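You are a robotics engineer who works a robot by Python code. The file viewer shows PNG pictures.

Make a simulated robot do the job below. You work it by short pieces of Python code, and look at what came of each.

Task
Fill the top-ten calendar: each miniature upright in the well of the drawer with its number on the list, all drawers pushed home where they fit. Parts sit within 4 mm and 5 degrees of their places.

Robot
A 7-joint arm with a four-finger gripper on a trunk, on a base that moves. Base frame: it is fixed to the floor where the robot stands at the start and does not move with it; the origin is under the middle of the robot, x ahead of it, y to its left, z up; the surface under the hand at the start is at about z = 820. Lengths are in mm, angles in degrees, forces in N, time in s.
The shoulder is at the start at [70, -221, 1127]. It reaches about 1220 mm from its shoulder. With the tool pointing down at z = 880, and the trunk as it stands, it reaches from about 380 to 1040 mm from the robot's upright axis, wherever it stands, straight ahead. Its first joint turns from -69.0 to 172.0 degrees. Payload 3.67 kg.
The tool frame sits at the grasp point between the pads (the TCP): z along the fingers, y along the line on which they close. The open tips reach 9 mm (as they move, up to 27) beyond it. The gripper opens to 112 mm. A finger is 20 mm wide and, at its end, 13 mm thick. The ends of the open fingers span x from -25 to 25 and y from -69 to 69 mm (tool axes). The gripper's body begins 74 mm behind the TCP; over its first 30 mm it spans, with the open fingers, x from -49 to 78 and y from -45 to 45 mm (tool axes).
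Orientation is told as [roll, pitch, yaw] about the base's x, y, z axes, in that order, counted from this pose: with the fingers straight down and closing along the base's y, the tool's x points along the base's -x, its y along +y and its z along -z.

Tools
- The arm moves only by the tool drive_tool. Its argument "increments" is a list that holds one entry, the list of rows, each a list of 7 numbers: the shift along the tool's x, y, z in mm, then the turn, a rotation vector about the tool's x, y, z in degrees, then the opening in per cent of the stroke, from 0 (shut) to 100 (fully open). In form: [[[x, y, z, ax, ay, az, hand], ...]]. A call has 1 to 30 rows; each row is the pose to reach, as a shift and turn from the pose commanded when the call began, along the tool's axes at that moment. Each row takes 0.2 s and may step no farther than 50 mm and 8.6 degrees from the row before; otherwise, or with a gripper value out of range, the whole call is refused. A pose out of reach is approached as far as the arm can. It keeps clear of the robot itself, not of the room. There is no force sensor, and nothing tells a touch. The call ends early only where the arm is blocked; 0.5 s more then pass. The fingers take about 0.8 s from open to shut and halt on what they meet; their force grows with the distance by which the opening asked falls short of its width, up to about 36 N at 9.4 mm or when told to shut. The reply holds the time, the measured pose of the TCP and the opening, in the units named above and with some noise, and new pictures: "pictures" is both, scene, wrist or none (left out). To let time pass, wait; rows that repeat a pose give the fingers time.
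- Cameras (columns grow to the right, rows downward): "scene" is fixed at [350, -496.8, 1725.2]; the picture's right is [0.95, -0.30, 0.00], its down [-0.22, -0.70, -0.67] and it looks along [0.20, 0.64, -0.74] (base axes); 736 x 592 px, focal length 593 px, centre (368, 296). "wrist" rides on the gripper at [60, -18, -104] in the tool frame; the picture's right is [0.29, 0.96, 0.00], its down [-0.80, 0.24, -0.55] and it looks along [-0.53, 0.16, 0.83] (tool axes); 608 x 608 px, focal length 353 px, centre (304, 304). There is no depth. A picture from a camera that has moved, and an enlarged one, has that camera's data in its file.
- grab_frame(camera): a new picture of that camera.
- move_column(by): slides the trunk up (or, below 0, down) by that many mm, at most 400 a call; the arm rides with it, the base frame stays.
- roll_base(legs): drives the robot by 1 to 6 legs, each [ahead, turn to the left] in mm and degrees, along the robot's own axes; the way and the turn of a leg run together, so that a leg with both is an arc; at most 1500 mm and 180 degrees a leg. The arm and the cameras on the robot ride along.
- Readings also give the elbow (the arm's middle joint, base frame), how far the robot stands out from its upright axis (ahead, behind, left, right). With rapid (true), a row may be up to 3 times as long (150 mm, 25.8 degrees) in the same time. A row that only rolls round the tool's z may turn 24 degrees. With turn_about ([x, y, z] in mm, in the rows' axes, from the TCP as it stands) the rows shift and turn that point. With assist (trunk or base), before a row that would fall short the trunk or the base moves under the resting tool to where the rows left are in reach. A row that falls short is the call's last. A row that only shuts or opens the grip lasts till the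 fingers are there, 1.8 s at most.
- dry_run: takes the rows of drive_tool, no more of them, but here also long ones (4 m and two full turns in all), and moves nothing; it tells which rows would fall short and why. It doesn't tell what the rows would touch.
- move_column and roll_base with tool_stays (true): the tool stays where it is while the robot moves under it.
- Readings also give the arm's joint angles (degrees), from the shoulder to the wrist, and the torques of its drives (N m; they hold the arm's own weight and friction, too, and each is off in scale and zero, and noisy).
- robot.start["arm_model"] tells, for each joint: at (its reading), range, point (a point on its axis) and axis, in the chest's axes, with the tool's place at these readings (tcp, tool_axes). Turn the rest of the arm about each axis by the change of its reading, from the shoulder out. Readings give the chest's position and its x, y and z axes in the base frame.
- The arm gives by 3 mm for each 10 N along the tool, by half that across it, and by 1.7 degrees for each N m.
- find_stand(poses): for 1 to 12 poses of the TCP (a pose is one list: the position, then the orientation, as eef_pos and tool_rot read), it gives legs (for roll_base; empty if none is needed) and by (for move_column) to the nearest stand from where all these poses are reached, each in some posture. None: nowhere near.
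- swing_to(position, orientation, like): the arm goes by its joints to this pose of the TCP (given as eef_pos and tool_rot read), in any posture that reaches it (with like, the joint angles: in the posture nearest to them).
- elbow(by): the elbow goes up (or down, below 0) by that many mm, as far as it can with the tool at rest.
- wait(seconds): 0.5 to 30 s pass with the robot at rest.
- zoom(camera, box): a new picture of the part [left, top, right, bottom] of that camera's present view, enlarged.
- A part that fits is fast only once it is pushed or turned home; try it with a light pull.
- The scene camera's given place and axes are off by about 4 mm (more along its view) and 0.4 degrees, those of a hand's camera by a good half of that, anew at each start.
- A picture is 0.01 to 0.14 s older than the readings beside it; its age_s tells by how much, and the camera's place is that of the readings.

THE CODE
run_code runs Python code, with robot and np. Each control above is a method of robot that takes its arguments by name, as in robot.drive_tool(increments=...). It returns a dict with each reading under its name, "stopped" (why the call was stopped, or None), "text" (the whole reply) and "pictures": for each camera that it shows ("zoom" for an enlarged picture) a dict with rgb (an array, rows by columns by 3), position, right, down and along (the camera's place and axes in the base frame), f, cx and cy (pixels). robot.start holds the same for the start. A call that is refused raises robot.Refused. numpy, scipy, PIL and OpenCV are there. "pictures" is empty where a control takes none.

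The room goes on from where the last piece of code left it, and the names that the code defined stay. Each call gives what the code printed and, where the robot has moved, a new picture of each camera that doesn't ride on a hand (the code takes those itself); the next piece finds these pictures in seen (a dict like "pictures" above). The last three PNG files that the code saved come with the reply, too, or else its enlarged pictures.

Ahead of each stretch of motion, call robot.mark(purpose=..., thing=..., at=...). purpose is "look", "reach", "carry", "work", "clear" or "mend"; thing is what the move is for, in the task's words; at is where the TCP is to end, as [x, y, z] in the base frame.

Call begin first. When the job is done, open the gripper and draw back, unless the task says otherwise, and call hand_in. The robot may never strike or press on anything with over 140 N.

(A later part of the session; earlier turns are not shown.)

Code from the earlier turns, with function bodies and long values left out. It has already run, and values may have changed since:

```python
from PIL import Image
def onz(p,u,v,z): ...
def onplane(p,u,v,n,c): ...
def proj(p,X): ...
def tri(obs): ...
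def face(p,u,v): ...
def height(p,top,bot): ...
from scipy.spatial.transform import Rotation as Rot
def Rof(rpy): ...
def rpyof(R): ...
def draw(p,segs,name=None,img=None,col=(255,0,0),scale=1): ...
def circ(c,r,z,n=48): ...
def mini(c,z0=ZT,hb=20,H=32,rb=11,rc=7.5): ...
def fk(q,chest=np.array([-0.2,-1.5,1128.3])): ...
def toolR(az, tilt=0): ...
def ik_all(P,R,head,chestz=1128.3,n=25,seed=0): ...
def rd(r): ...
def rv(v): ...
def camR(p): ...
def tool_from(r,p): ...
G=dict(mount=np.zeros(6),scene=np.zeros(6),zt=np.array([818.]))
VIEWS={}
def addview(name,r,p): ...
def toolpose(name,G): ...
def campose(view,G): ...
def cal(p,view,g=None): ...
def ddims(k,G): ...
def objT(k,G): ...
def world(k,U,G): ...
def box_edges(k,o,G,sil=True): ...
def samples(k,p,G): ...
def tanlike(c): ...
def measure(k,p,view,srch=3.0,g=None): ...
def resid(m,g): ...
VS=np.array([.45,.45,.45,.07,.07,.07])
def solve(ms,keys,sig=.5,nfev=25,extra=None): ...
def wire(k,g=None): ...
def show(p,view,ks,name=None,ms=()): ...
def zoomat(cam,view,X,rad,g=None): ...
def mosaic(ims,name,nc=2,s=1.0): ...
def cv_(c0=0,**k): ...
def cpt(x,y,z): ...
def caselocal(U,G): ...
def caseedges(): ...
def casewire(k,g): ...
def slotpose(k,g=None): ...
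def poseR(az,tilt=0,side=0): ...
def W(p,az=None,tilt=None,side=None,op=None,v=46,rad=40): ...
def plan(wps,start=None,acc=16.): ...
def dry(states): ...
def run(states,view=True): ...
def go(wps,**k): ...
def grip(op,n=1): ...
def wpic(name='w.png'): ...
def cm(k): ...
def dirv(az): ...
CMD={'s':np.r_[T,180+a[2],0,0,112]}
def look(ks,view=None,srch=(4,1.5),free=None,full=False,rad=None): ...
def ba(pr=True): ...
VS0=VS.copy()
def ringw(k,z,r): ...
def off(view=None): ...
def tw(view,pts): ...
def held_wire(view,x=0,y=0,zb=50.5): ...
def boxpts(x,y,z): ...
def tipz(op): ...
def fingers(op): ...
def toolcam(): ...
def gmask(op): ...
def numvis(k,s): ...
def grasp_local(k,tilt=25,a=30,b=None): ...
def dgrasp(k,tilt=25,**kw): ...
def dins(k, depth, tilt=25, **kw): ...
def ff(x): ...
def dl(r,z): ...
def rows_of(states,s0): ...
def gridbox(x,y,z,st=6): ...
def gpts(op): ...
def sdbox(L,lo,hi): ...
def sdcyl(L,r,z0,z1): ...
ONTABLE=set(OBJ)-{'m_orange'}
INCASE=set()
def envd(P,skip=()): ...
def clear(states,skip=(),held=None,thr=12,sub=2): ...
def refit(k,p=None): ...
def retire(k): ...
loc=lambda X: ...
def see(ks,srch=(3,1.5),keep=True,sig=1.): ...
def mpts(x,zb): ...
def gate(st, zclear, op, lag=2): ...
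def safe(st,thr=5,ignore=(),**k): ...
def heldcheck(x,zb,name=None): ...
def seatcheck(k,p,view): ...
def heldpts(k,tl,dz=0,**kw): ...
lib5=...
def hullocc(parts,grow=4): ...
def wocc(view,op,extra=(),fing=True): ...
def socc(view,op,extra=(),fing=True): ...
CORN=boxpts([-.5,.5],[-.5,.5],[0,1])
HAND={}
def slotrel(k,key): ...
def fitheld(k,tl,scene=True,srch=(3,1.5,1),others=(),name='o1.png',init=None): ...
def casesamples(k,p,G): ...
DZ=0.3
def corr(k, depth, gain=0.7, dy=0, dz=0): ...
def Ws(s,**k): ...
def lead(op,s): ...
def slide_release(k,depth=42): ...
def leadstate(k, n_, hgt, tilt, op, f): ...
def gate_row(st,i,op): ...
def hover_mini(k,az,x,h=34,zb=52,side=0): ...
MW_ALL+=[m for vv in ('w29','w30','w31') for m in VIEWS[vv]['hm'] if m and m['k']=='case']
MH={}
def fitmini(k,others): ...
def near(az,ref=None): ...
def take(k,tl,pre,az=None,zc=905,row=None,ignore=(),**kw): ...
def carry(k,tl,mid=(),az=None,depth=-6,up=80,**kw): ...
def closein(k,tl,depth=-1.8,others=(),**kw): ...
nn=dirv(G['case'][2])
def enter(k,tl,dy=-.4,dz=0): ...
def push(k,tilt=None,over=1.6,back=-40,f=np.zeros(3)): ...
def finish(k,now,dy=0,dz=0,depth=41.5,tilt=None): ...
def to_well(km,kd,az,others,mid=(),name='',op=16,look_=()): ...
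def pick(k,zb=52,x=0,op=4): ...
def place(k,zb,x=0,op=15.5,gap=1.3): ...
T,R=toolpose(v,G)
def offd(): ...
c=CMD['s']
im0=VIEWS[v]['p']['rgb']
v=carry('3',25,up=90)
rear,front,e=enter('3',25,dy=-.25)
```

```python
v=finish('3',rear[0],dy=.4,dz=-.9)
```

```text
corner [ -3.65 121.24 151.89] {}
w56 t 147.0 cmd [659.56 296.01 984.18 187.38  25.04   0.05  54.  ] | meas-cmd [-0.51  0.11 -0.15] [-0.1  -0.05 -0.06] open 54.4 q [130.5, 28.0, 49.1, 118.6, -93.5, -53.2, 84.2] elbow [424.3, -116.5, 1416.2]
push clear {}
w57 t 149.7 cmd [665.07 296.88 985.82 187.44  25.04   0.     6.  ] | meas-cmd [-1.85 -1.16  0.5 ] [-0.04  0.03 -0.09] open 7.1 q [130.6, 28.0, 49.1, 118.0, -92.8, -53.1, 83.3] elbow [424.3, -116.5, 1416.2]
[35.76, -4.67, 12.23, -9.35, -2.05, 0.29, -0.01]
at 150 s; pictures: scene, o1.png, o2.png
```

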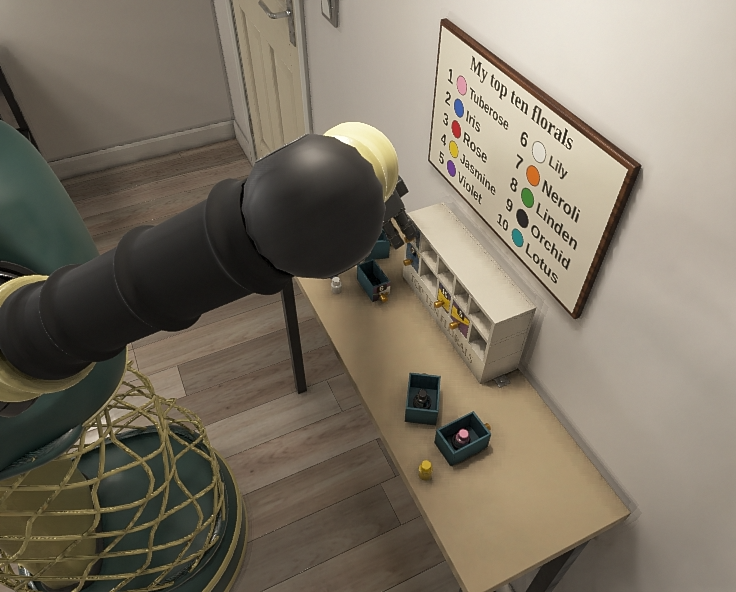

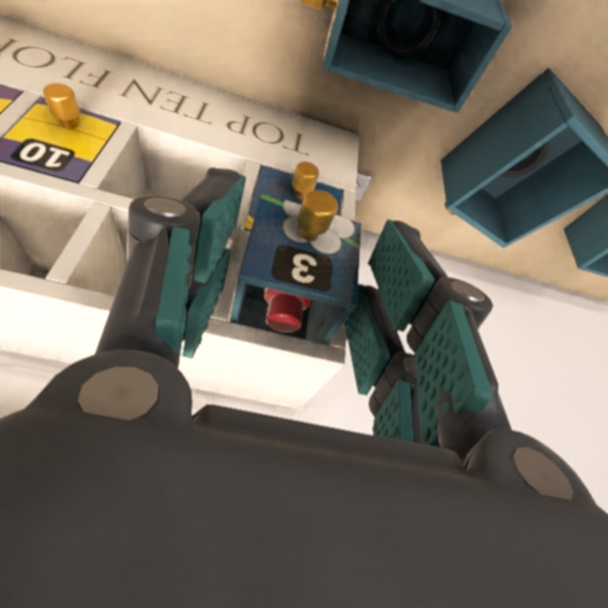

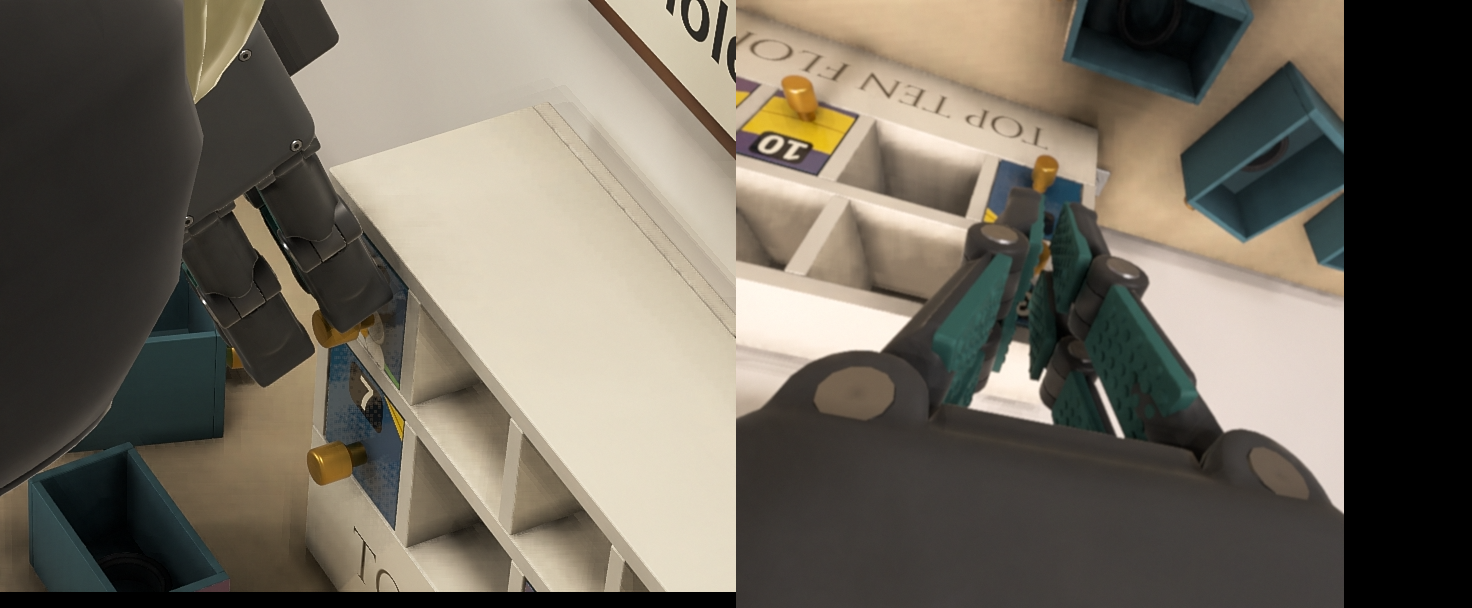

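```python
def reach_mini(k,az,x,thing,op=26,mid=(),others=(),row=4,ign=()):
    c=CMD['s']; hv=hover_mini(k,az,x); print('at grasp',clear(np.r_[hv-[0,0,34],az,0,0,op],thr=15))
    wps=[W(c[:3]-nn*55+[0,0,12 if c[2]<950 else 0],rad=30)]+list(mid)+[W([hv[0],hv[1],hv[2]+50],az=az,tilt=0,side=0,rad=30),W(hv+[0,0,18],rad=10,v=22),W(hv,v=12)]
    st=safe(gate_row(plan(wps),row,op),ignore=('case',)+tuple(ign))
    assert clear(st[2:]).get('case',(99,))[0]>6
    robot.mark(purpose='reach',thing=thing,at=list(hv-[0,0,34]))
    v=run(st); wpic(); ms=see([k]+list(others)); return ms
azB=G['d_B'][2]+180
ms=reach_mini('m_blue',176,0,'Iris miniature (blue)',others=['m_white','d_8'],ign=('k_3',))
v=pick('m_blue',zb=52); im0=heldcheck(0,52)
assert 10.5<CMD['r']['gripper_width']<13
MH['m_blue']=np.array([0,0,52.])
im1=to_well('m_blue','d_B',azB,['d_8','d_A'],name='Iris miniature to the well of drawer 2',op=12)
mosaic([im0,im1],'o2.png')
```

```text
at grasp {'m_white': (8.5, 0.0), 'm_blue': (5.0, 0.0)}
9 rows; clear {'case': (7.4, 0.0)} 
w58 t 151.9 cmd [550.22 376.9  905.06 176.     0.     0.    26.  ] | meas-cmd [-0.19 -1.08 -3.37] [-0.11 -0.    0.24] open 26.0 q [121.6, 19.0, 54.2, 115.4, -69.6, -57.6, 89.2] elbow [481.6, -30.2, 1374.0]
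w58 [-0.13  0.6   1.15 -0.01  0.01 -0.03] [('m_blue', 38, 0.22), ('m_white', 36, 0.15), ('d_8', 29, 0.02)]
offset [-0.32 -0.48 -2.22]
w59 t 153.7 cmd [550.76 377.84 872.09 176.     0.     0.     4.  ] | meas-cmd [-0.05 -2.26  0.17] [-0.08 -0.01  0.19] open 12.1 q [119.6, 18.2, 52.7, 115.2, -72.2, -55.6, 90.5] elbow [494.2, -23.1, 1357.4]
at release {'d_B': (1.5, 0.0)}
7 rows; clear {'held:table': (10.5, 0.0)} 
w60 t 155.8 cmd [650.51 428.27 928.06 170.66   0.     0.     4.  ] | meas-cmd [0.03 0.37 0.36] [ 0.06 -0.12 -0.18] open 12.1 q [118.5, 13.9, 56.8, 98.4, -63.4, -63.2, 83.9] elbow [499.5, 18.4, 1352.8]
w60 [-0.6   0.27  0.14 -0.01  0.05  0.21] [('d_B', 32, 0.18), ('d_8', 17, 0.09), ('d_A', 45, 0.11)]
offset [-0.57  0.64  0.5 ]
at 156 s; pictures: scene, w.png, o2.png
```

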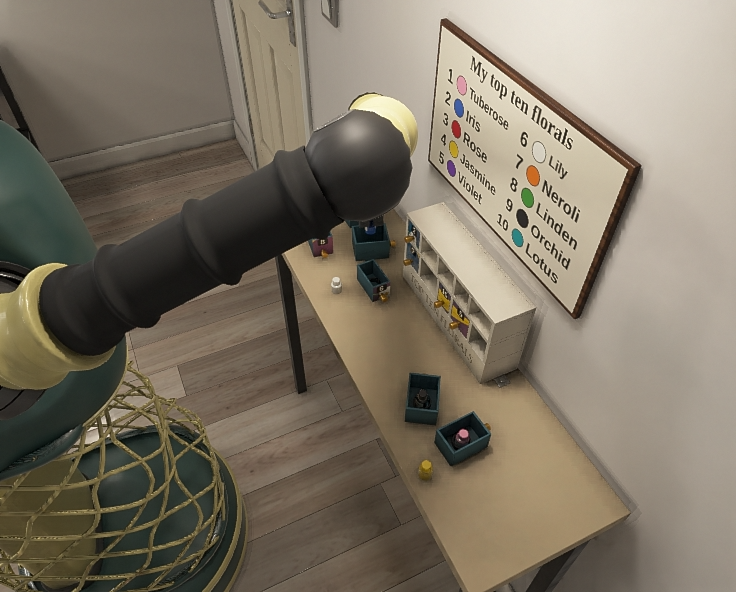

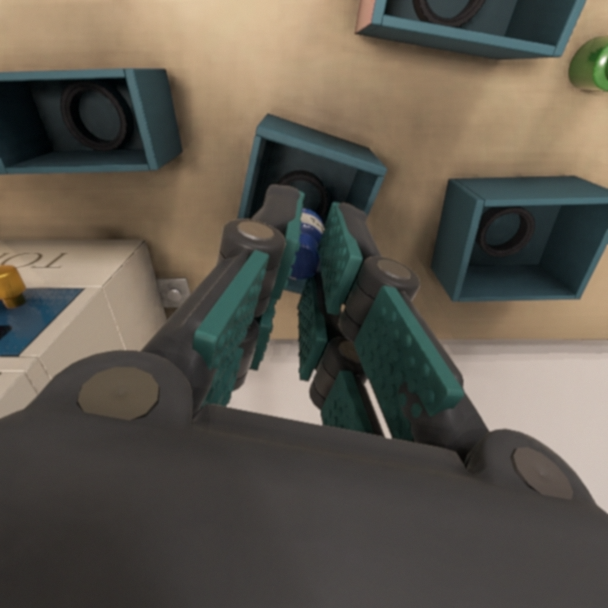

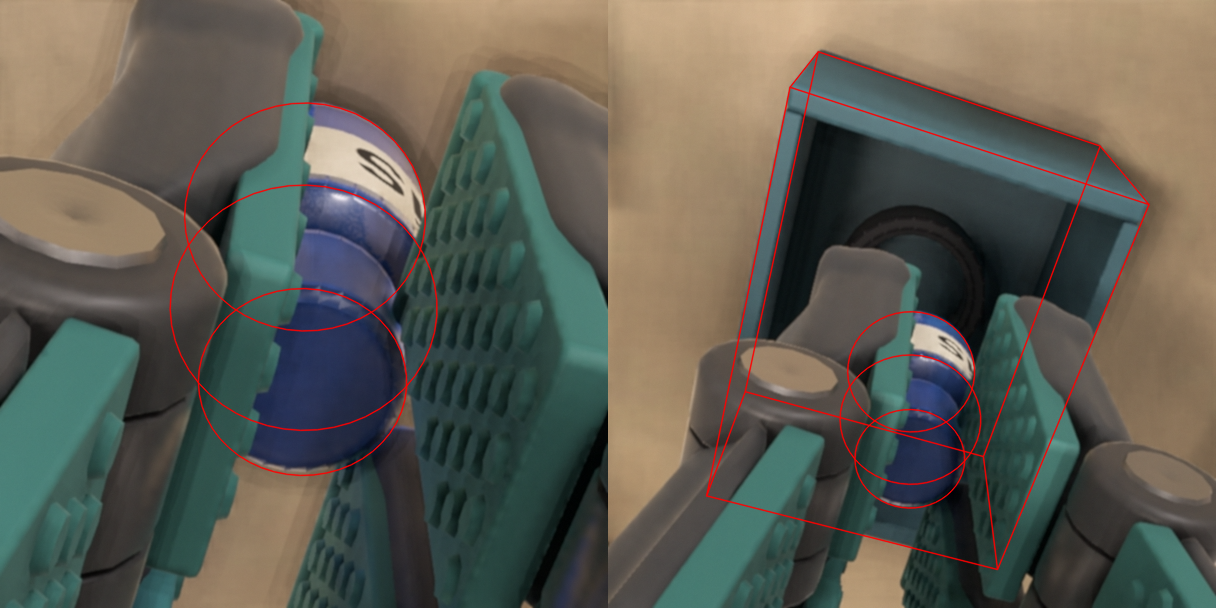

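```python
v=place('d_B',52.3,op=16)
PL=np.array([35.5,28.5,51-16+tipz(4)])
t,R=objT('d_B',G); gB=t+R@PL; azp=G['d_B'][2]+270
print(gB,azp,clear([np.r_[gB+[0,0,40],azp,0,0,16],np.r_[gB,azp,0,0,16]],thr=20))
def pins(depth):
    nn=dirv(G['case'][2]); Rd=Rot.from_euler('z',G['case'][2]+180,degrees=True).as_matrix()
    return slotpose('B')+nn*(depth-37.5)-[0,0,25.5]+Rd@PL
azi=G['case'][2]+90
for dep,op in ((41,4),(41,12),(39,12)): print(dep,op,clear(np.r_[pins(dep),azi,0,0,op],thr=20))
Rl=poseR(-90).T; HB=(-Rl@PL,Rl)
c_=toolcam(); print(proj(c_,(CORN*[75,60,51])@Rl.T+HB[0]).round())
```

```text
w61 t 157.5 cmd [651.   428.13 875.06 170.66   0.     0.    16.  ] | meas-cmd [ 0.8  -0.5  -0.87] [ 0.1   0.01 -0.24] open 16.0 q [115.3, 12.8, 54.3, 98.1, -66.3, -59.5, 85.1] elbow [513.2, 25.1, 1326.1]
well in tool [ 1.11  0.66 55.13]
[690.47 450.93 879.81] 260.6550597070755 {'d_B': (2.9, 1.0)}
41 4 {'case': (4.8, 0.0)}
41 12 {'case': (3.0, 0.0), 'k_10': (17.4, 0.0)}
39 12 {'case': (4.6, 0.0), 'k_10': (18.9, 0.0)}
[[499. 148.]
 [574. 178.]
 [433. 265.]
 [471. 324.]
 [337.  90.]
 [352.  99.]
 [296. 226.]
 [294. 277.]]
at 157 s; pictures: scene, o1.png
```

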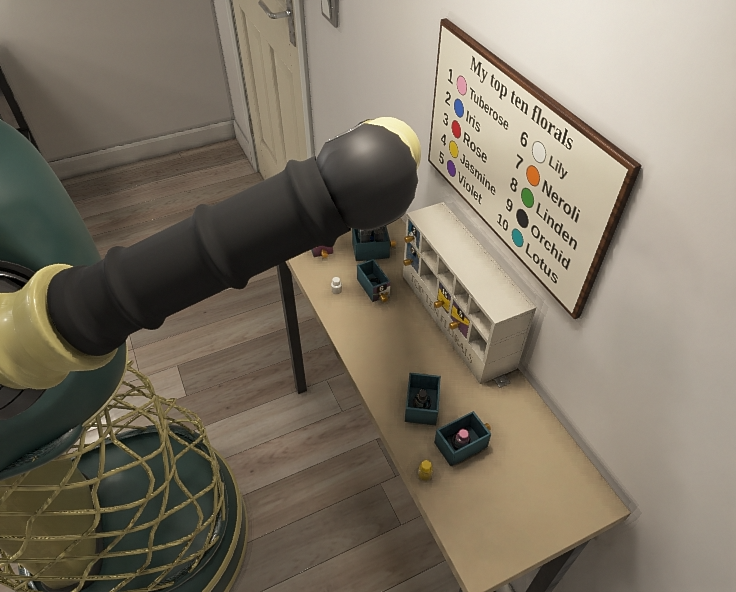

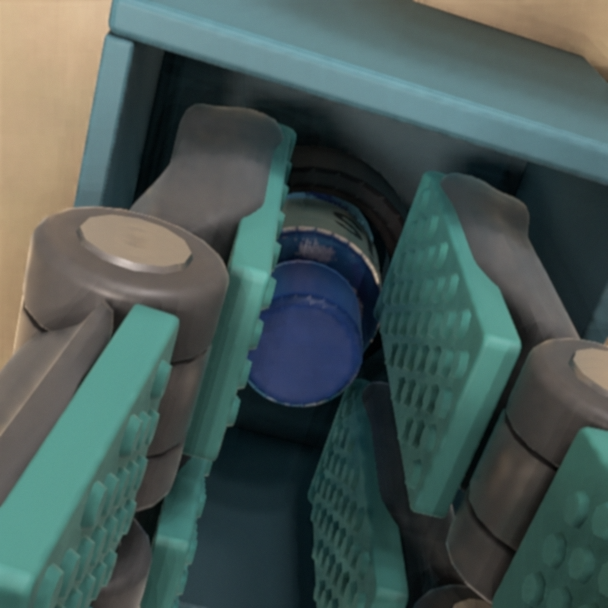

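```python
c=CMD['s']; hv=gB+[0,0,23]
wps=[W([c[0],c[1],905],v=18,rad=4),W([c[0],c[1],925],rad=12),W(hv+[0,0,18],az=azp,rad=12),W(hv,v=10)]
st=safe(plan(wps),ignore=('d_B',)); print(clear(st[3:]))
robot.mark(purpose='reach',thing='drawer 2, by its front panel',at=list(gB))
v=run(st); wpic()
retire('d_B')
VS[:]=[1,1,1,.1,.1,.1]; ms=look(['d_B','d_6','d_A','case'],srch=(3,1.5),free=['d_B']); VS[:]=VS0
T,R=toolpose(v,G); t,Rd=objT('d_B',G); print(G['d_B'],'tcp in drawer',Rd.T@(T-t),off())
mosaic([show(VIEWS[v]['ps']['d_B'],v,['d_B'],ms=ms[:1]),zoomat('scene','scene',t+[0,0,40],55)['rgb']],'o2.png')
```

```text
16 rows; clear {'d_B': (4.6, 0.0)} 
{'d_B': (7.0, 12.0)}
w62 t 161.1 cmd [690.47 450.93 902.81 260.66   0.     0.    16.  ] | meas-cmd [ 1.83 -1.58 -0.88] [-0.21  0.01  0.22] open 16.0 q [107.3, 14.4, 66.4, 90.4, -72.5, -71.7, -6.5] elbow [531.1, 18.8, 1264.0]
w62 [-0.6  -0.3   0.33 -0.03  0.01 -0.04] [('d_B', 28, 0.02), ('d_6', 15, 0.15), ('d_A', 17, 0.06)]
[651.15 427.95  -9.57] tcp in drawer [36.47 27.55 83.19] [ 1.23 -1.88 -0.55]
at 161 s; pictures: scene, w.png, o2.png
```

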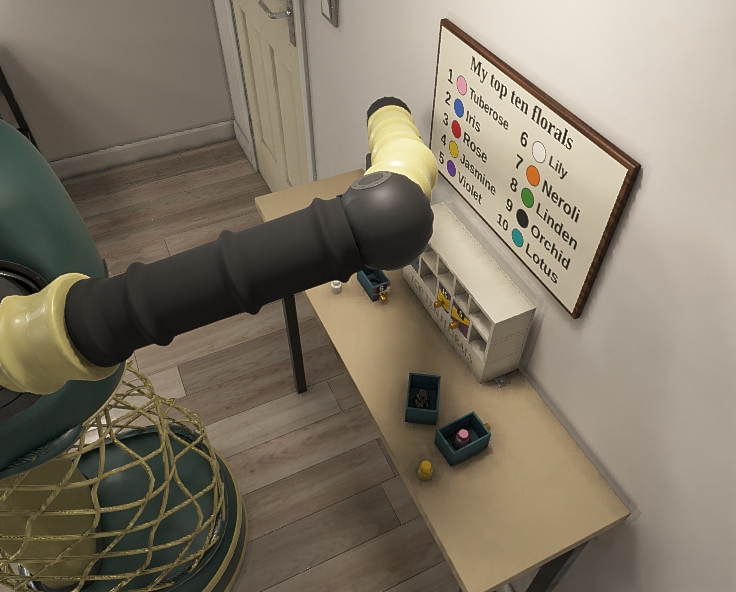

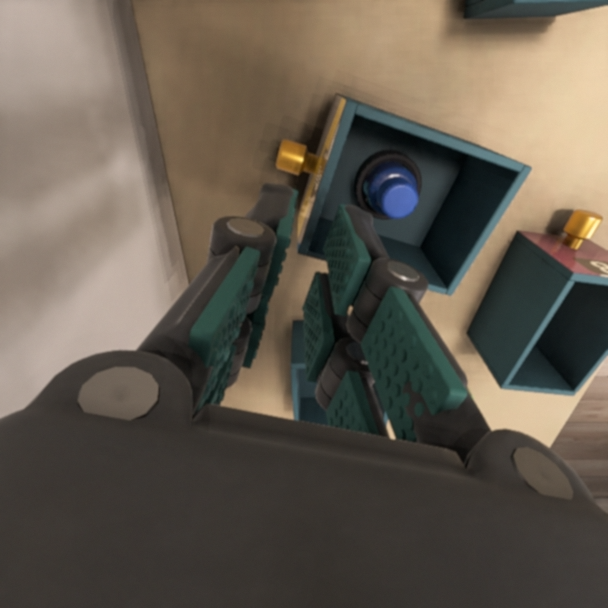

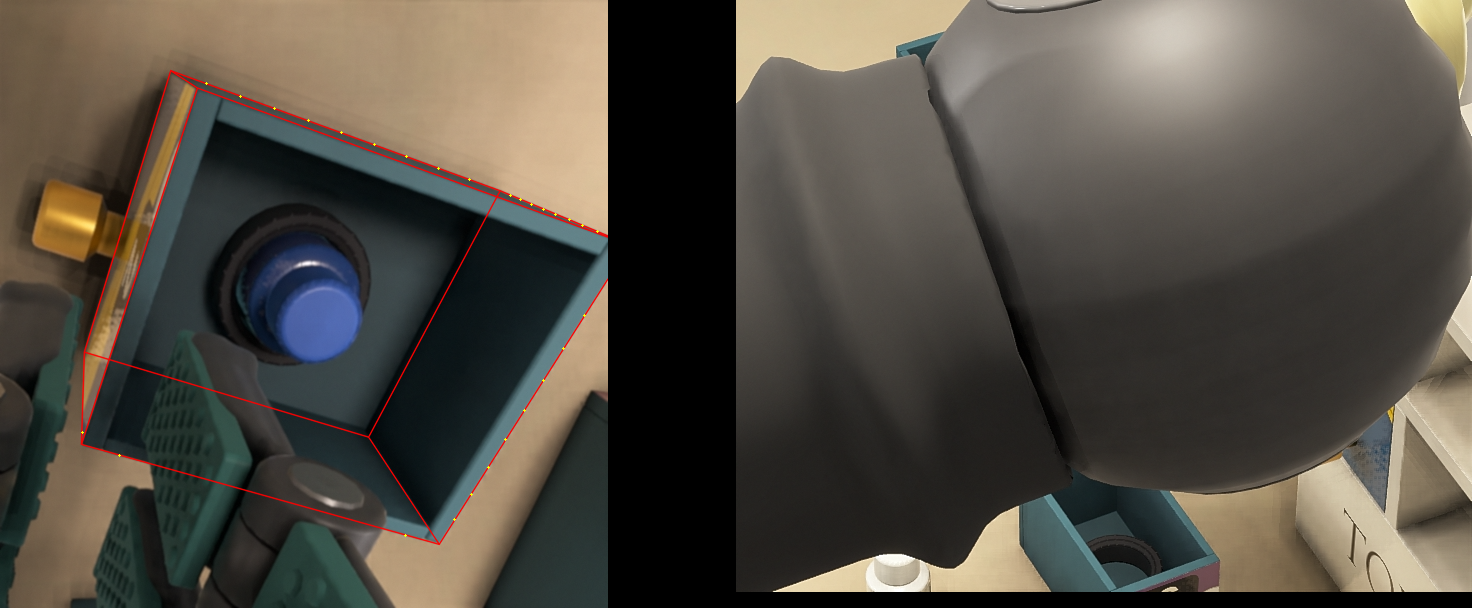

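```python
t,R=objT('d_B',G); tgt=t+R@PL-offd()
st=plan([W(tgt,az=G['d_B'][2]+270-.1,v=10)]); s=st[-1].copy(); s[6]=0
v=run(list(st)+[s]); ONTABLE.discard('d_B'); im0=VIEWS[v]['p']['rgb']
assert 2<CMD['r']['gripper_width']<6
L=np.r_[gridbox((-37.5,37.5),(-30,30),(0,51),10),gridbox((38,56),(-6,6),(10,23),10)]; hp=L@HB[1].T+HB[0]
c=CMD['s']; hv=pins(-7)+[-.3,0,DZ+.3]
wps=[W(c[:3]+[-8,0,80],rad=35),W([600,360,958],az=175,rad=70),W(hv-nn*55+[0,0,12],az=azi,rad=35),W(hv-nn*22,v=28,rad=12),W(hv,v=9)]
st=safe(plan(wps),held=(4,hp),ignore=('held:table',),thr=4)
robot.mark(purpose='carry',thing='drawer 2 to its slot',at=list(pins(39)))
retire('d_B'); v=run(st)
mosaic([im0,VIEWS[v]['p']['rgb']],'w.png')
Image.fromarray(zoomat('scene','scene',slotpose('B')-nn*30,70)['rgb']).save('o2.png')
```

```text
w63 t 162.6 cmd [690.01 451.23 879.84 260.33   0.     0.     0.  ] | meas-cmd [1.06 0.13 0.41] [-0.19  0.04 -0.  ] open 4.1 q [106.2, 13.9, 65.6, 90.3, -73.4, -70.5, -5.5] elbow [538.0, 23.8, 1258.1]
26 rows; clear {'held:table': (9.9, 0.0), 'held:case': (7.3, 25.0)} 
w64 t 168.4 cmd [629.19 196.2  940.38  97.44   0.     0.     0.  ] | meas-cmd [ 1.37 -2.4   0.13] [-0.18  0.21 -0.01] open 4.1 q [133.2, 30.9, 37.8, 113.6, -61.4, -55.9, 143.6] elbow [406.0, -143.8, 1418.2]
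at 168 s; pictures: scene, w.png, o2.png
```

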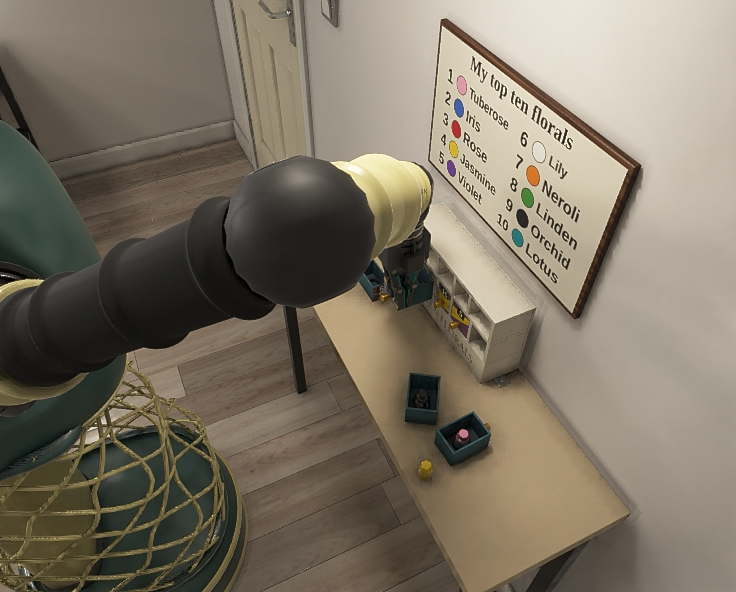

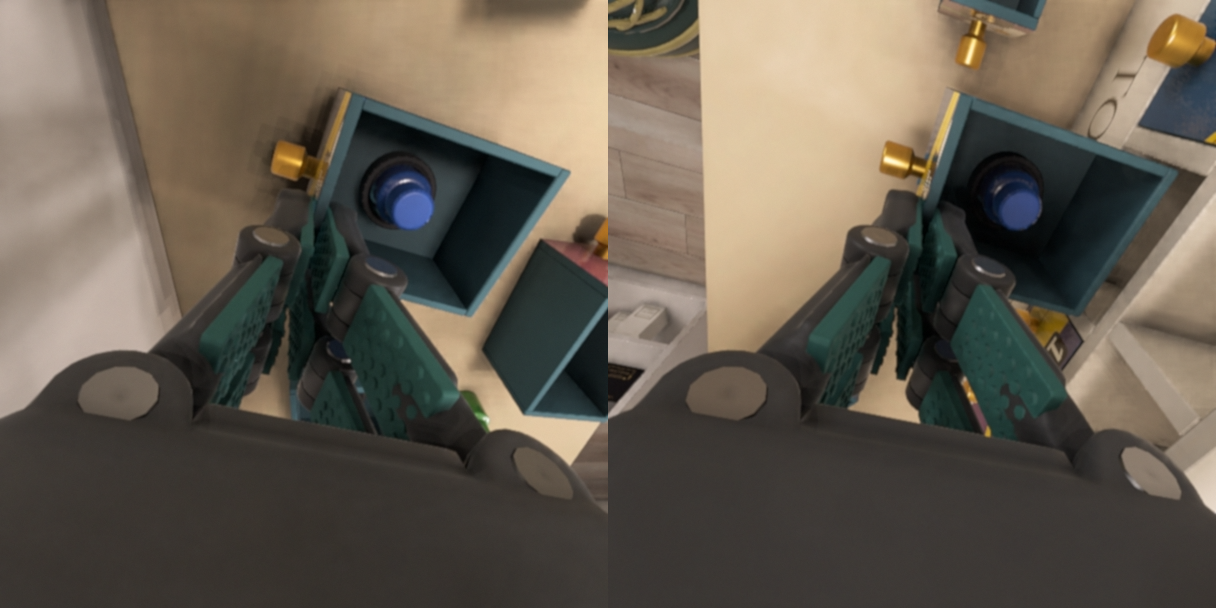

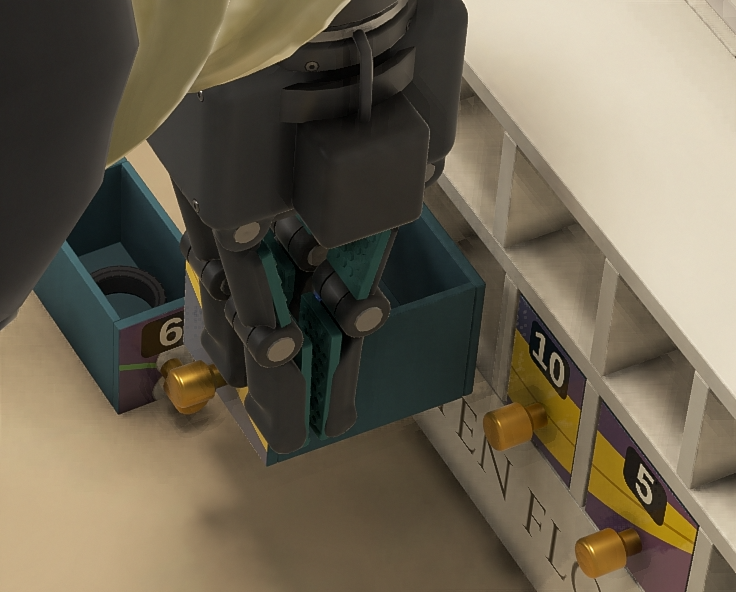

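```python
lib5b=lib5[lib5.index('def fitheld'):].replace("def fitheld(k,tl,","def fitheld(k,tl,boxes=([170,170,420,420],[180,300,380,450]),op=None,").replace(";op=DW[k][0]",";op=op or DW[k][0]").replace("pw=z([170,170,420,420]); pw2=z([180,300,380,450])","pw=z(list(boxes[0])); pw2=z(list(boxes[1]))").replace("measure(key,pw,v,s,loose=True),","measure(key,pw,v,s,loose=True,occ=wocc(v,op) if op<10 else None),").replace("occ=wocc(v,op,fing=False))","occ=wocc(v,op,fing=op<10))")
exec(lib5b)
BX=([290,70,590,350],[440,130,608,380])
rear,front,e=fitheld('B',0,boxes=BX,op=4,init=HB)
ims=[show(robot.zoom(camera='wrist',box=b)['pictures']['zoom'],v,['case','d_B@'+v]) for b in ([520,130,608,218],[440,270,528,358])]
mosaic(ims,'o2.png')
```

```text
rear [-6.34 -0.46 -1.77] front [-81.13  -0.51  -1.24] roll,pitch,yaw [-0.3   0.41  0.04] sd [0.18 0.12 0.18 0.19 0.25 0.39] 
n [(36, 0.04), (22, 0.04), (104, 0.15), (138, 0.15), (21, 0.04)] view [ 0.18  0.77 -0.65  0.03 -0.09 -0.03] hand [29.82 35.19 61.92]
at 168 s; pictures: o1.png, o2.png
```

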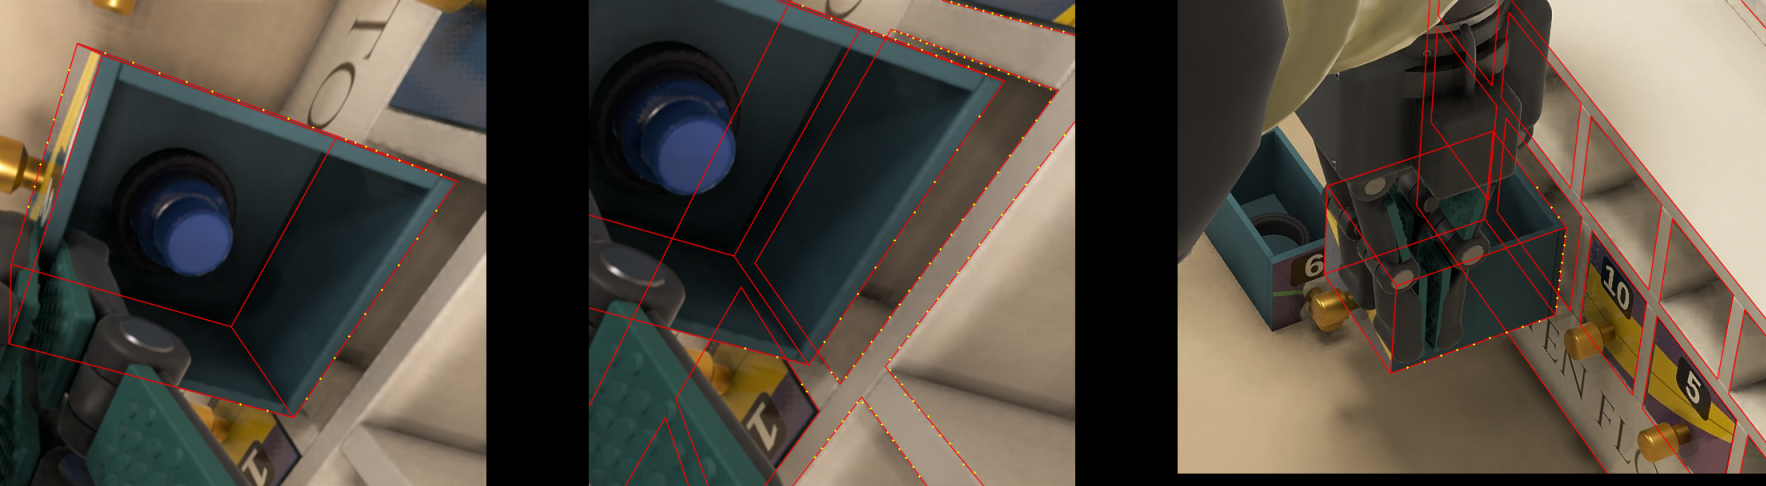

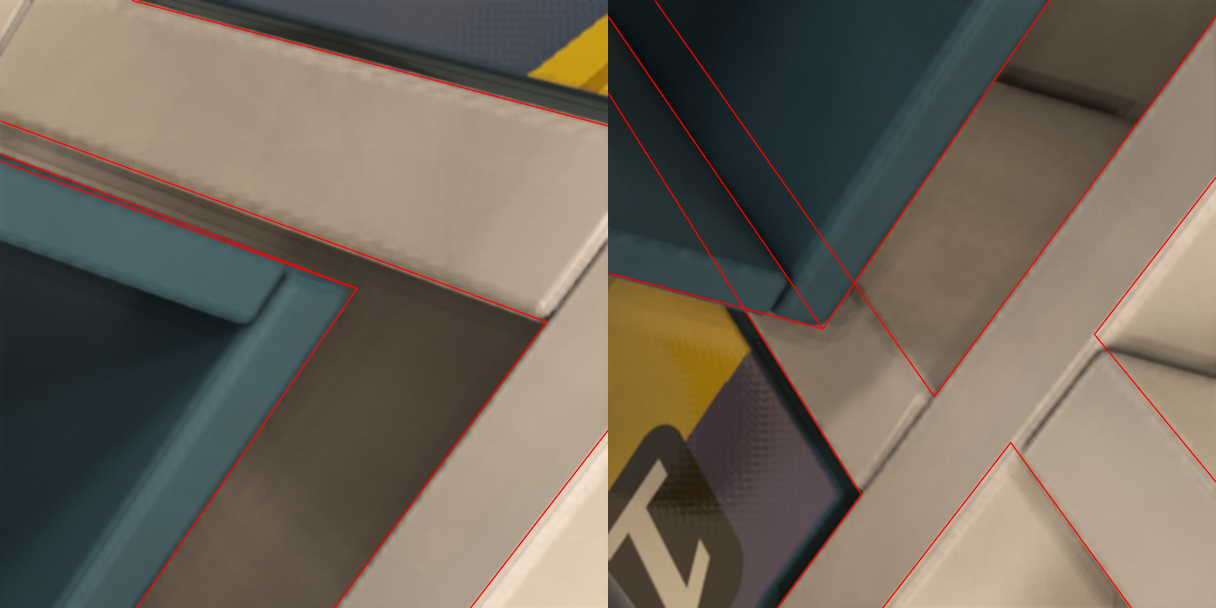

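```python
s=corr('B',-2.2,gain=.6,dy=-.2); print(s-CMD['s']); v=run(plan([Ws(s,v=4)]))
rear,front,e=fitheld('B',0,boxes=BX,op=4)
```

```text
[ 3.91  0.69  1.67 -0.03 -0.18  0.24  0.  ]
w65 t 168.9 cmd [633.1  196.89 942.05  97.41  -0.18   0.24   0.  ] | meas-cmd [ 0.58 -1.48 -1.11] [0.09 0.28 0.05] open 4.1 q [133.1, 31.1, 37.9, 113.3, -61.2, -55.7, 143.2] elbow [405.1, -146.5, 1420.0]
rear [-3.73  0.69 -0.86] front [-78.52   0.02  -0.03] roll,pitch,yaw [-0.05  0.63  0.52] sd [0.19 0.15 0.22 0.23 0.34 0.46] 
n [(36, 0.14), (22, 0.17), (96, 0.12), (124, 0.12), (22, 0.05)] view [-0.69 -0.32 -0.18  0.04 -0.05 -0.03] hand [30.03 35.23 62.11]
at 169 s; pictures: scene, o1.png
```

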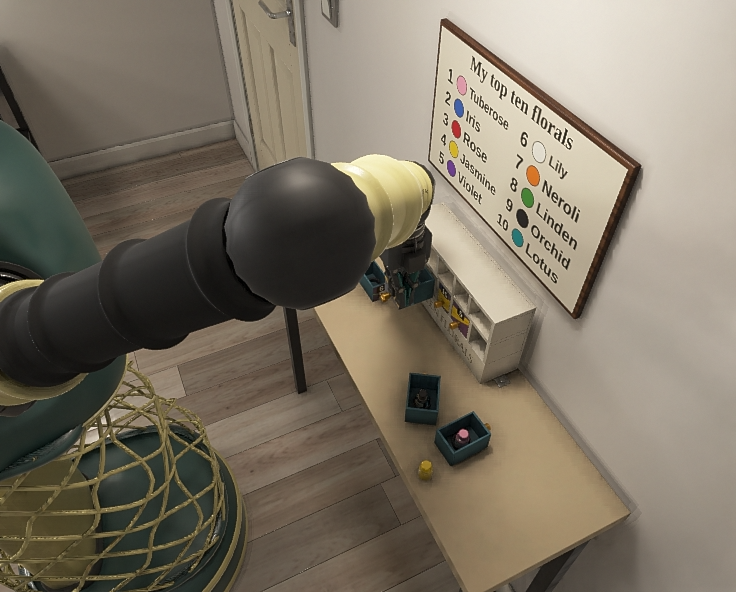

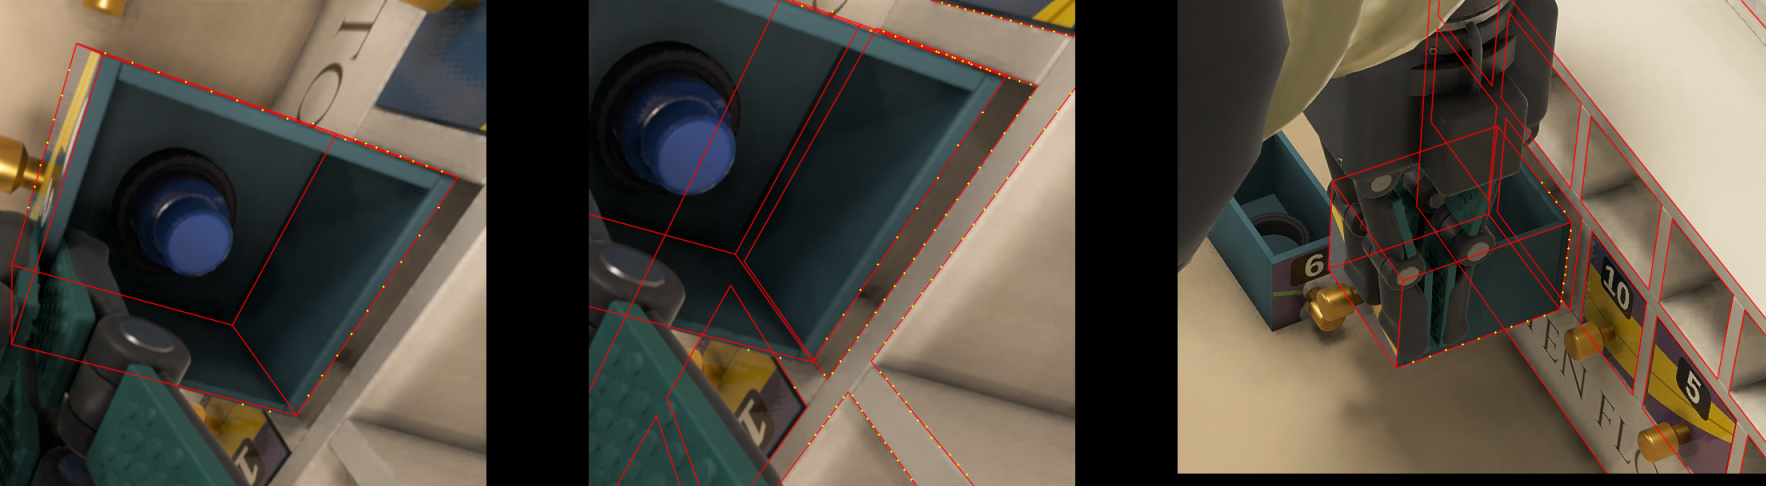

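```python
def hand_of(key,view):
    T,R=toolpose(view,G);t,Rd=objT(key,G); return (R.T@(t-T),R.T@Rd)
def rigid(k,hand,box,op):
    v=CMD['view']; key='d_%s@%s'%(k,v); pw2=robot.zoom(camera='wrist',box=list(box))['pictures']['zoom']; pf=VIEWS[v]['p']
    def setd():
        T,R=toolpose(v,G); a=Rot.from_matrix(R@hand[1]).as_euler('ZYX',degrees=True); G[key]=np.r_[T+R@hand[0],a[0],a[2],a[1]]
    VS[:]=[.7,.7,.7,.1,.1,.1]
    try:
        for s in (2,1):
            setd(); oc=wocc(v,op,[world(key,CORN*[1.03,1.04,1],G)]); mc=[measure('case',p,v,s,occ=oc) for p in (pw2,pf)]; solve(mc,['v_'+v])
    finally: VS[:]=VS0
    setd(); HAND[k]=hand; r=slotrel(k,key); print('rear',r[0],'front',r[1],r[2],CMD['r']['joint torques']); return r
hB=hand_of('d_B@w64','w64')
rear,front,e=rigid('B',hB,BX[1],4)
ims=[robot.zoom(camera='wrist',box=b)['pictures']['zoom'] for b in ([520,130,608,218],[440,270,528,358])]
mosaic([show(p,v,['case','d_B@'+v]) for p in ims]+[p['rgb'] for p in ims],'o2.png')
```

```text
rear [-3.95  0.09 -0.4 ] front [-78.75  -0.02  -0.09] [0.16 0.24 0.08] [36.66, -10.63, 12.33, -6.21, -0.02, 0.08, -0.01]
at 169 s; pictures: o2.png
```

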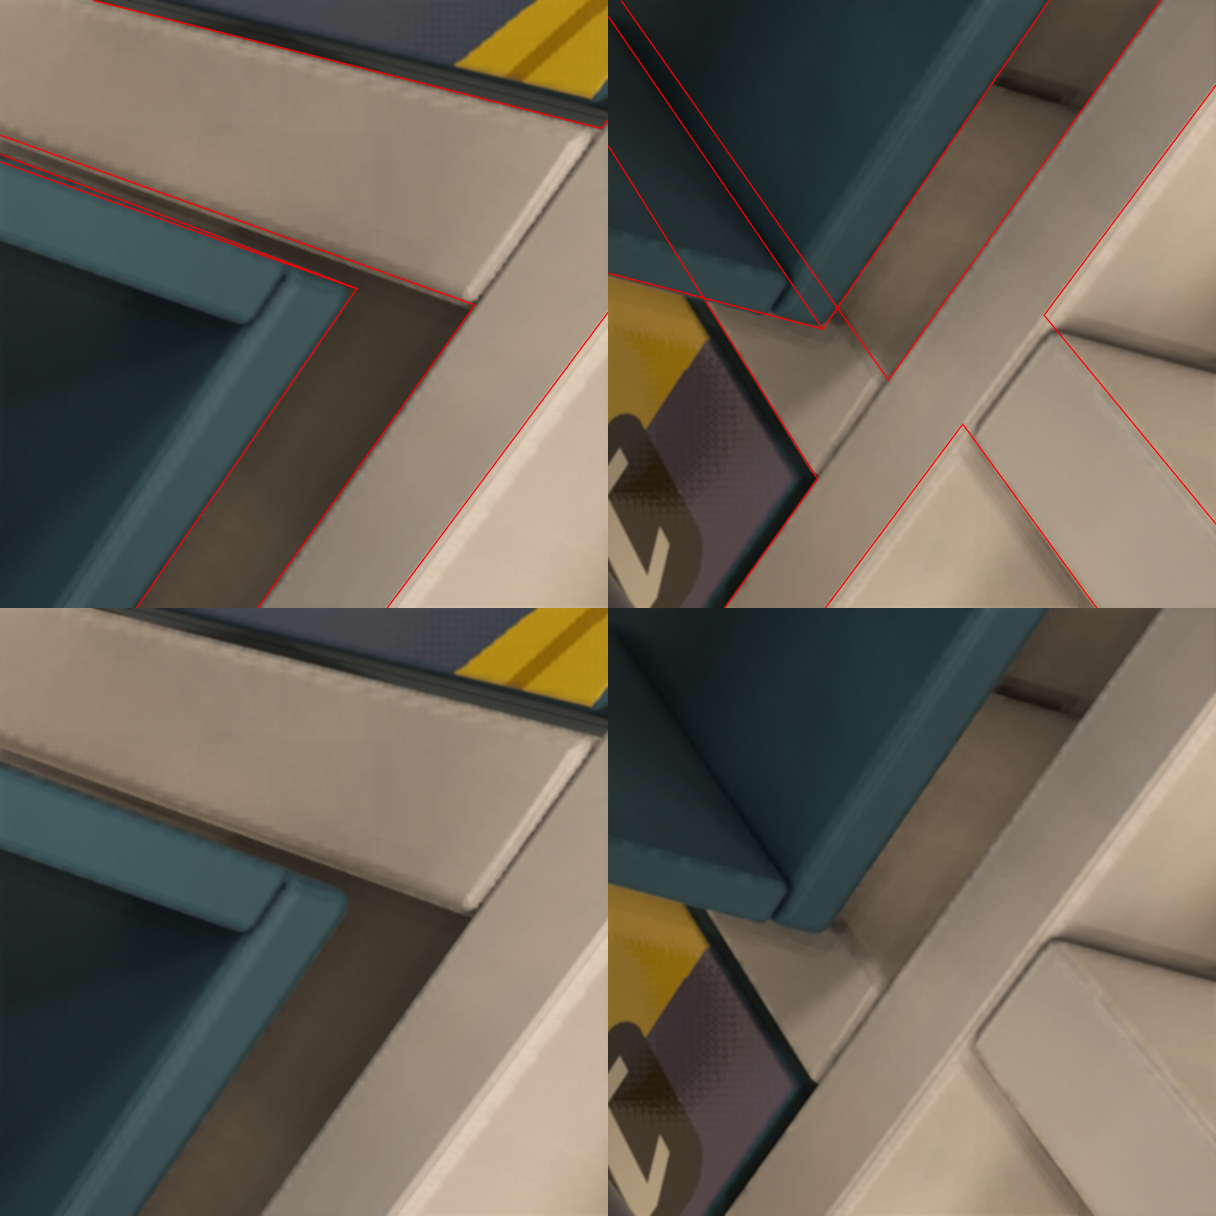

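```python
v=run([corr('B',d,gain=.2,dy=-.25) for d in (-2,1,4.5)])
rear,front,e=rigid('B',hB,BX[1],4)
mosaic([robot.zoom(camera='wrist',box=list(BX[1]))['pictures']['zoom']['rgb'],zoomat('scene','scene',slotpose('B')-nn*20,55)['rgb']],'o2.png')
```

```text
w66 t 169.9 cmd [641.48 197.69 942.71  97.4   -0.15   0.29   0.  ] | meas-cmd [-0.33 -0.49 -0.57] [-0.12  0.09  0.03] open 4.1 q [132.5, 31.0, 38.6, 112.2, -61.6, -56.4, 143.1] elbow [410.1, -141.7, 1414.3]
rear [4.88 0.26 1.73] front [-69.92   0.18   1.78] [-0.15  0.03  0.06] [38.02, -9.83, 12.88, -6.44, 0.01, 0.23, 0.0]
at 170 s; pictures: scene, o2.png
```

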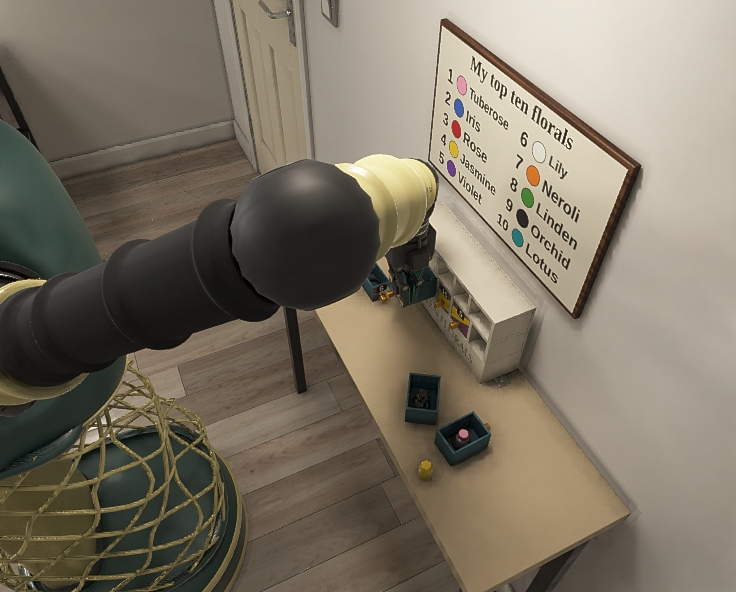

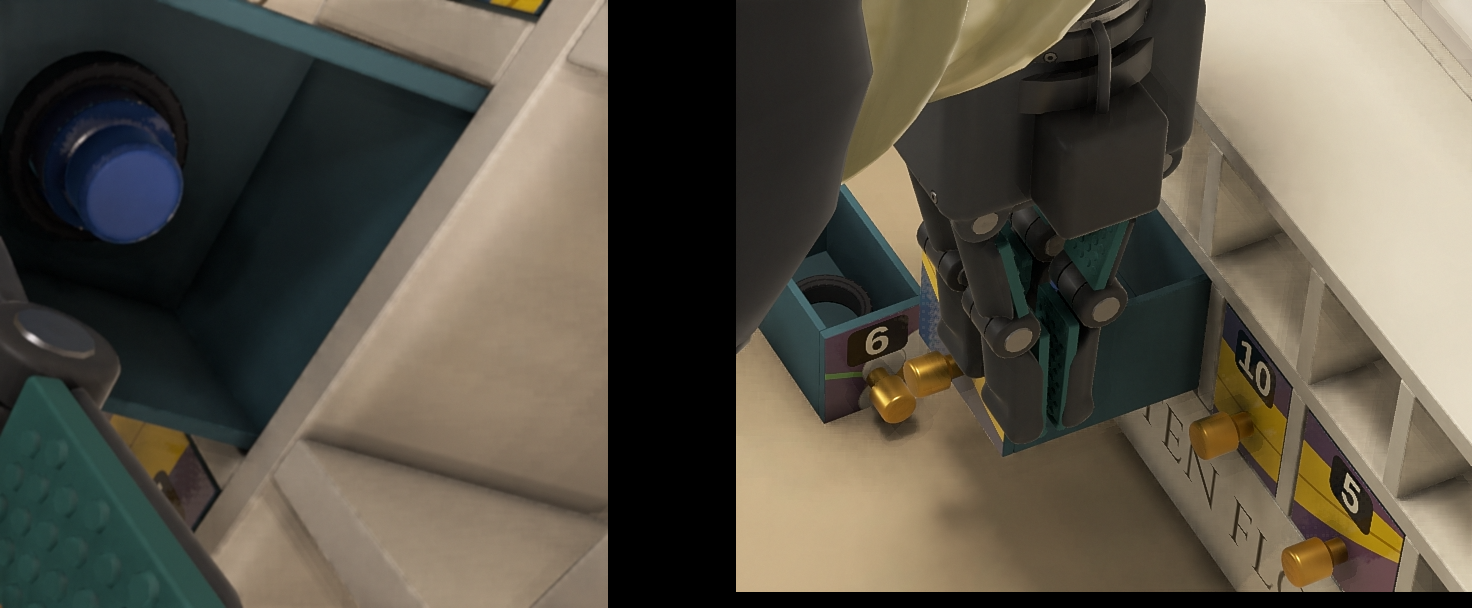

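```python
c=CMD['s']; tc,Rc=objT('case',G); s=c.copy(); s[:3]+=Rc@[39.3-4.6,-.3,-1.0]; so=s.copy(); so[6]=13
chk=so.copy(); chk[:3]+=off(); print(clear(chk))
assert clear(chk)['case'][0]>2.5
v=run(list(plan([Ws(s,v=12)]))+[so])
mosaic([VIEWS[v]['p']['rgb'],zoomat('scene','scene',slotpose('B')-nn*20,55)['rgb']],'o2.png')
G['d_B']=np.r_[slotpose('B')+nn*(39.3-37.5-1.5)-[0,0,26.5],G['case'][2]+180,0,0]; ONTABLE.add('d_B')
f=np.array([0,-.5,0]); c=CMD['s']
a=leadstate('B',-48,39,25,6,f); e_=leadstate('B',1.6,37,25,6,f)
wps=[W(c[:3]+[0,0,27]-nn*1.5,v=16,rad=6),W(c[:3]+[0,0,32]-nn*32+Rc[:,1]*10,az=130,tilt=8,rad=20),Ws(leadstate('B',-52,50,25,6,f),rad=10),Ws(a,v=25,rad=8),Ws(leadstate('B',-8,37,25,6,f),v=16,rad=4),Ws(e_,v=5)]
stB=gate(plan(wps),c[2]+22,6,lag=2)
i=[j for j in range(len(stB)) if stB[j,3]>187 and (Rc.T@(lead(6,stB[j])-tc))[0]>-42][0]
print(len(stB),i,clear(stB[:3]),clear(stB[2:i]))
```

```text
{'case': (4.2, 0.0)}
w67 t 171.2 cmd [675.93 201.88 941.71  97.4   -0.15   0.29  13.  ] | meas-cmd [ 0.43 -1.1   0.46] [-0.08  0.14  0.16] open 12.7 q [130.3, 29.8, 39.5, 107.1, -60.1, -57.7, 139.8] elbow [425.3, -135.4, 1405.3]
19 14 {'d_B': (2.9, 0.0), 'case': (4.9, 0.0)} {'case': (8.6, 0.0), 'd_B': (8.9, 8.5)}
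at 171 s; pictures: scene, o2.png
```

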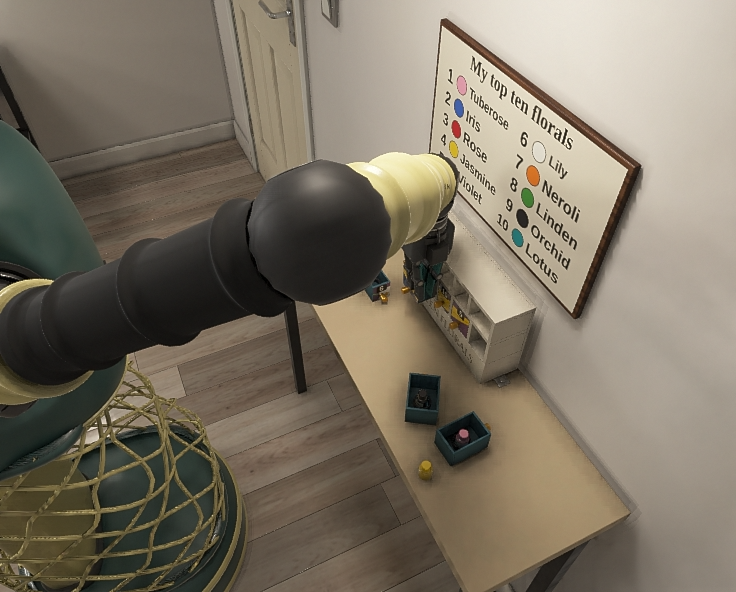

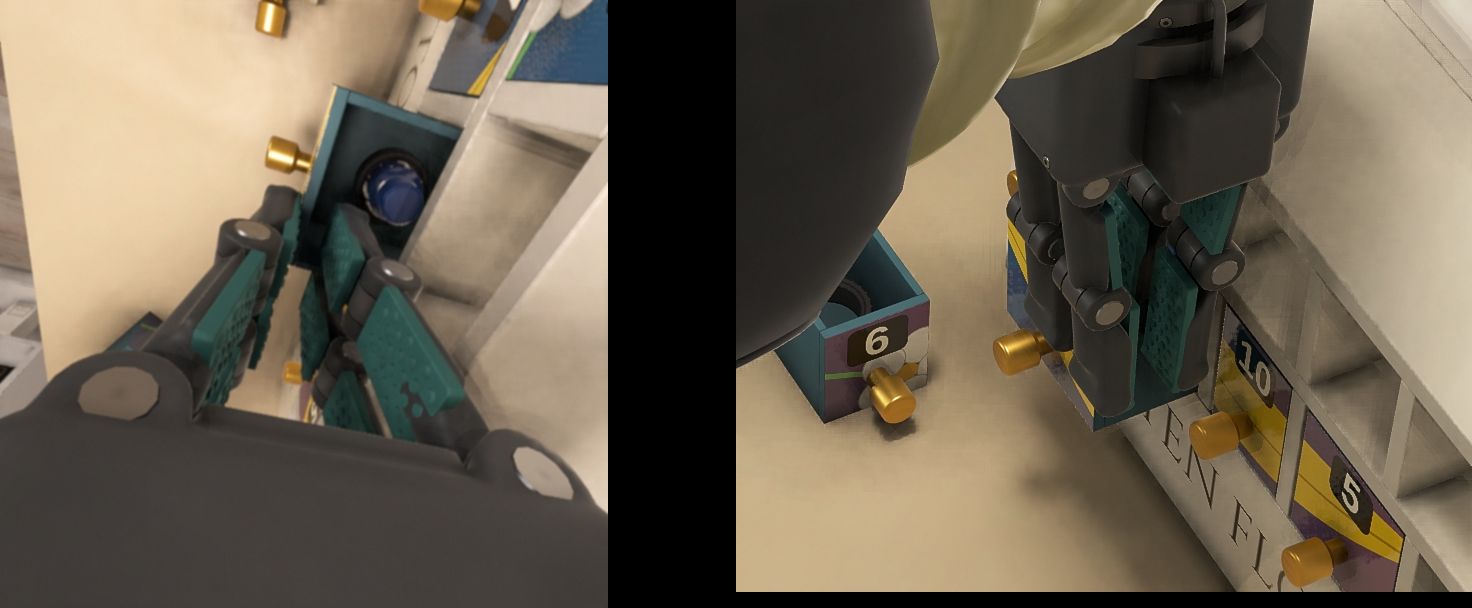

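```python
print(dry(stB))
robot.mark(purpose='work',thing='drawer 2, pushed home',at=list(e_[:3]))
v=run(stB); ONTABLE.discard('d_B'); INCASE.add('B'); print(CMD['r']['joint torques'])
mosaic([zoomat('scene','scene',slotpose('B'),60)['rgb'],VIEWS[v]['p']['rgb']],'o2.png')
```

```text
every row is in reach
w68 t 175.5 cmd [673.37 231.17 927.99 187.44  25.     0.     6.  ] | meas-cmd [-1.75 -1.43  0.1 ] [ 0.06  0.16 -0.01] open 6.1 q [130.5, 31.1, 40.2, 120.1, -99.5, -46.3, 84.1] elbow [420.5, -143.3, 1405.3]
[36.05, -7.45, 12.36, -5.91, -1.18, 0.0, 0.01]
at 175 s; pictures: scene, o2.png
```

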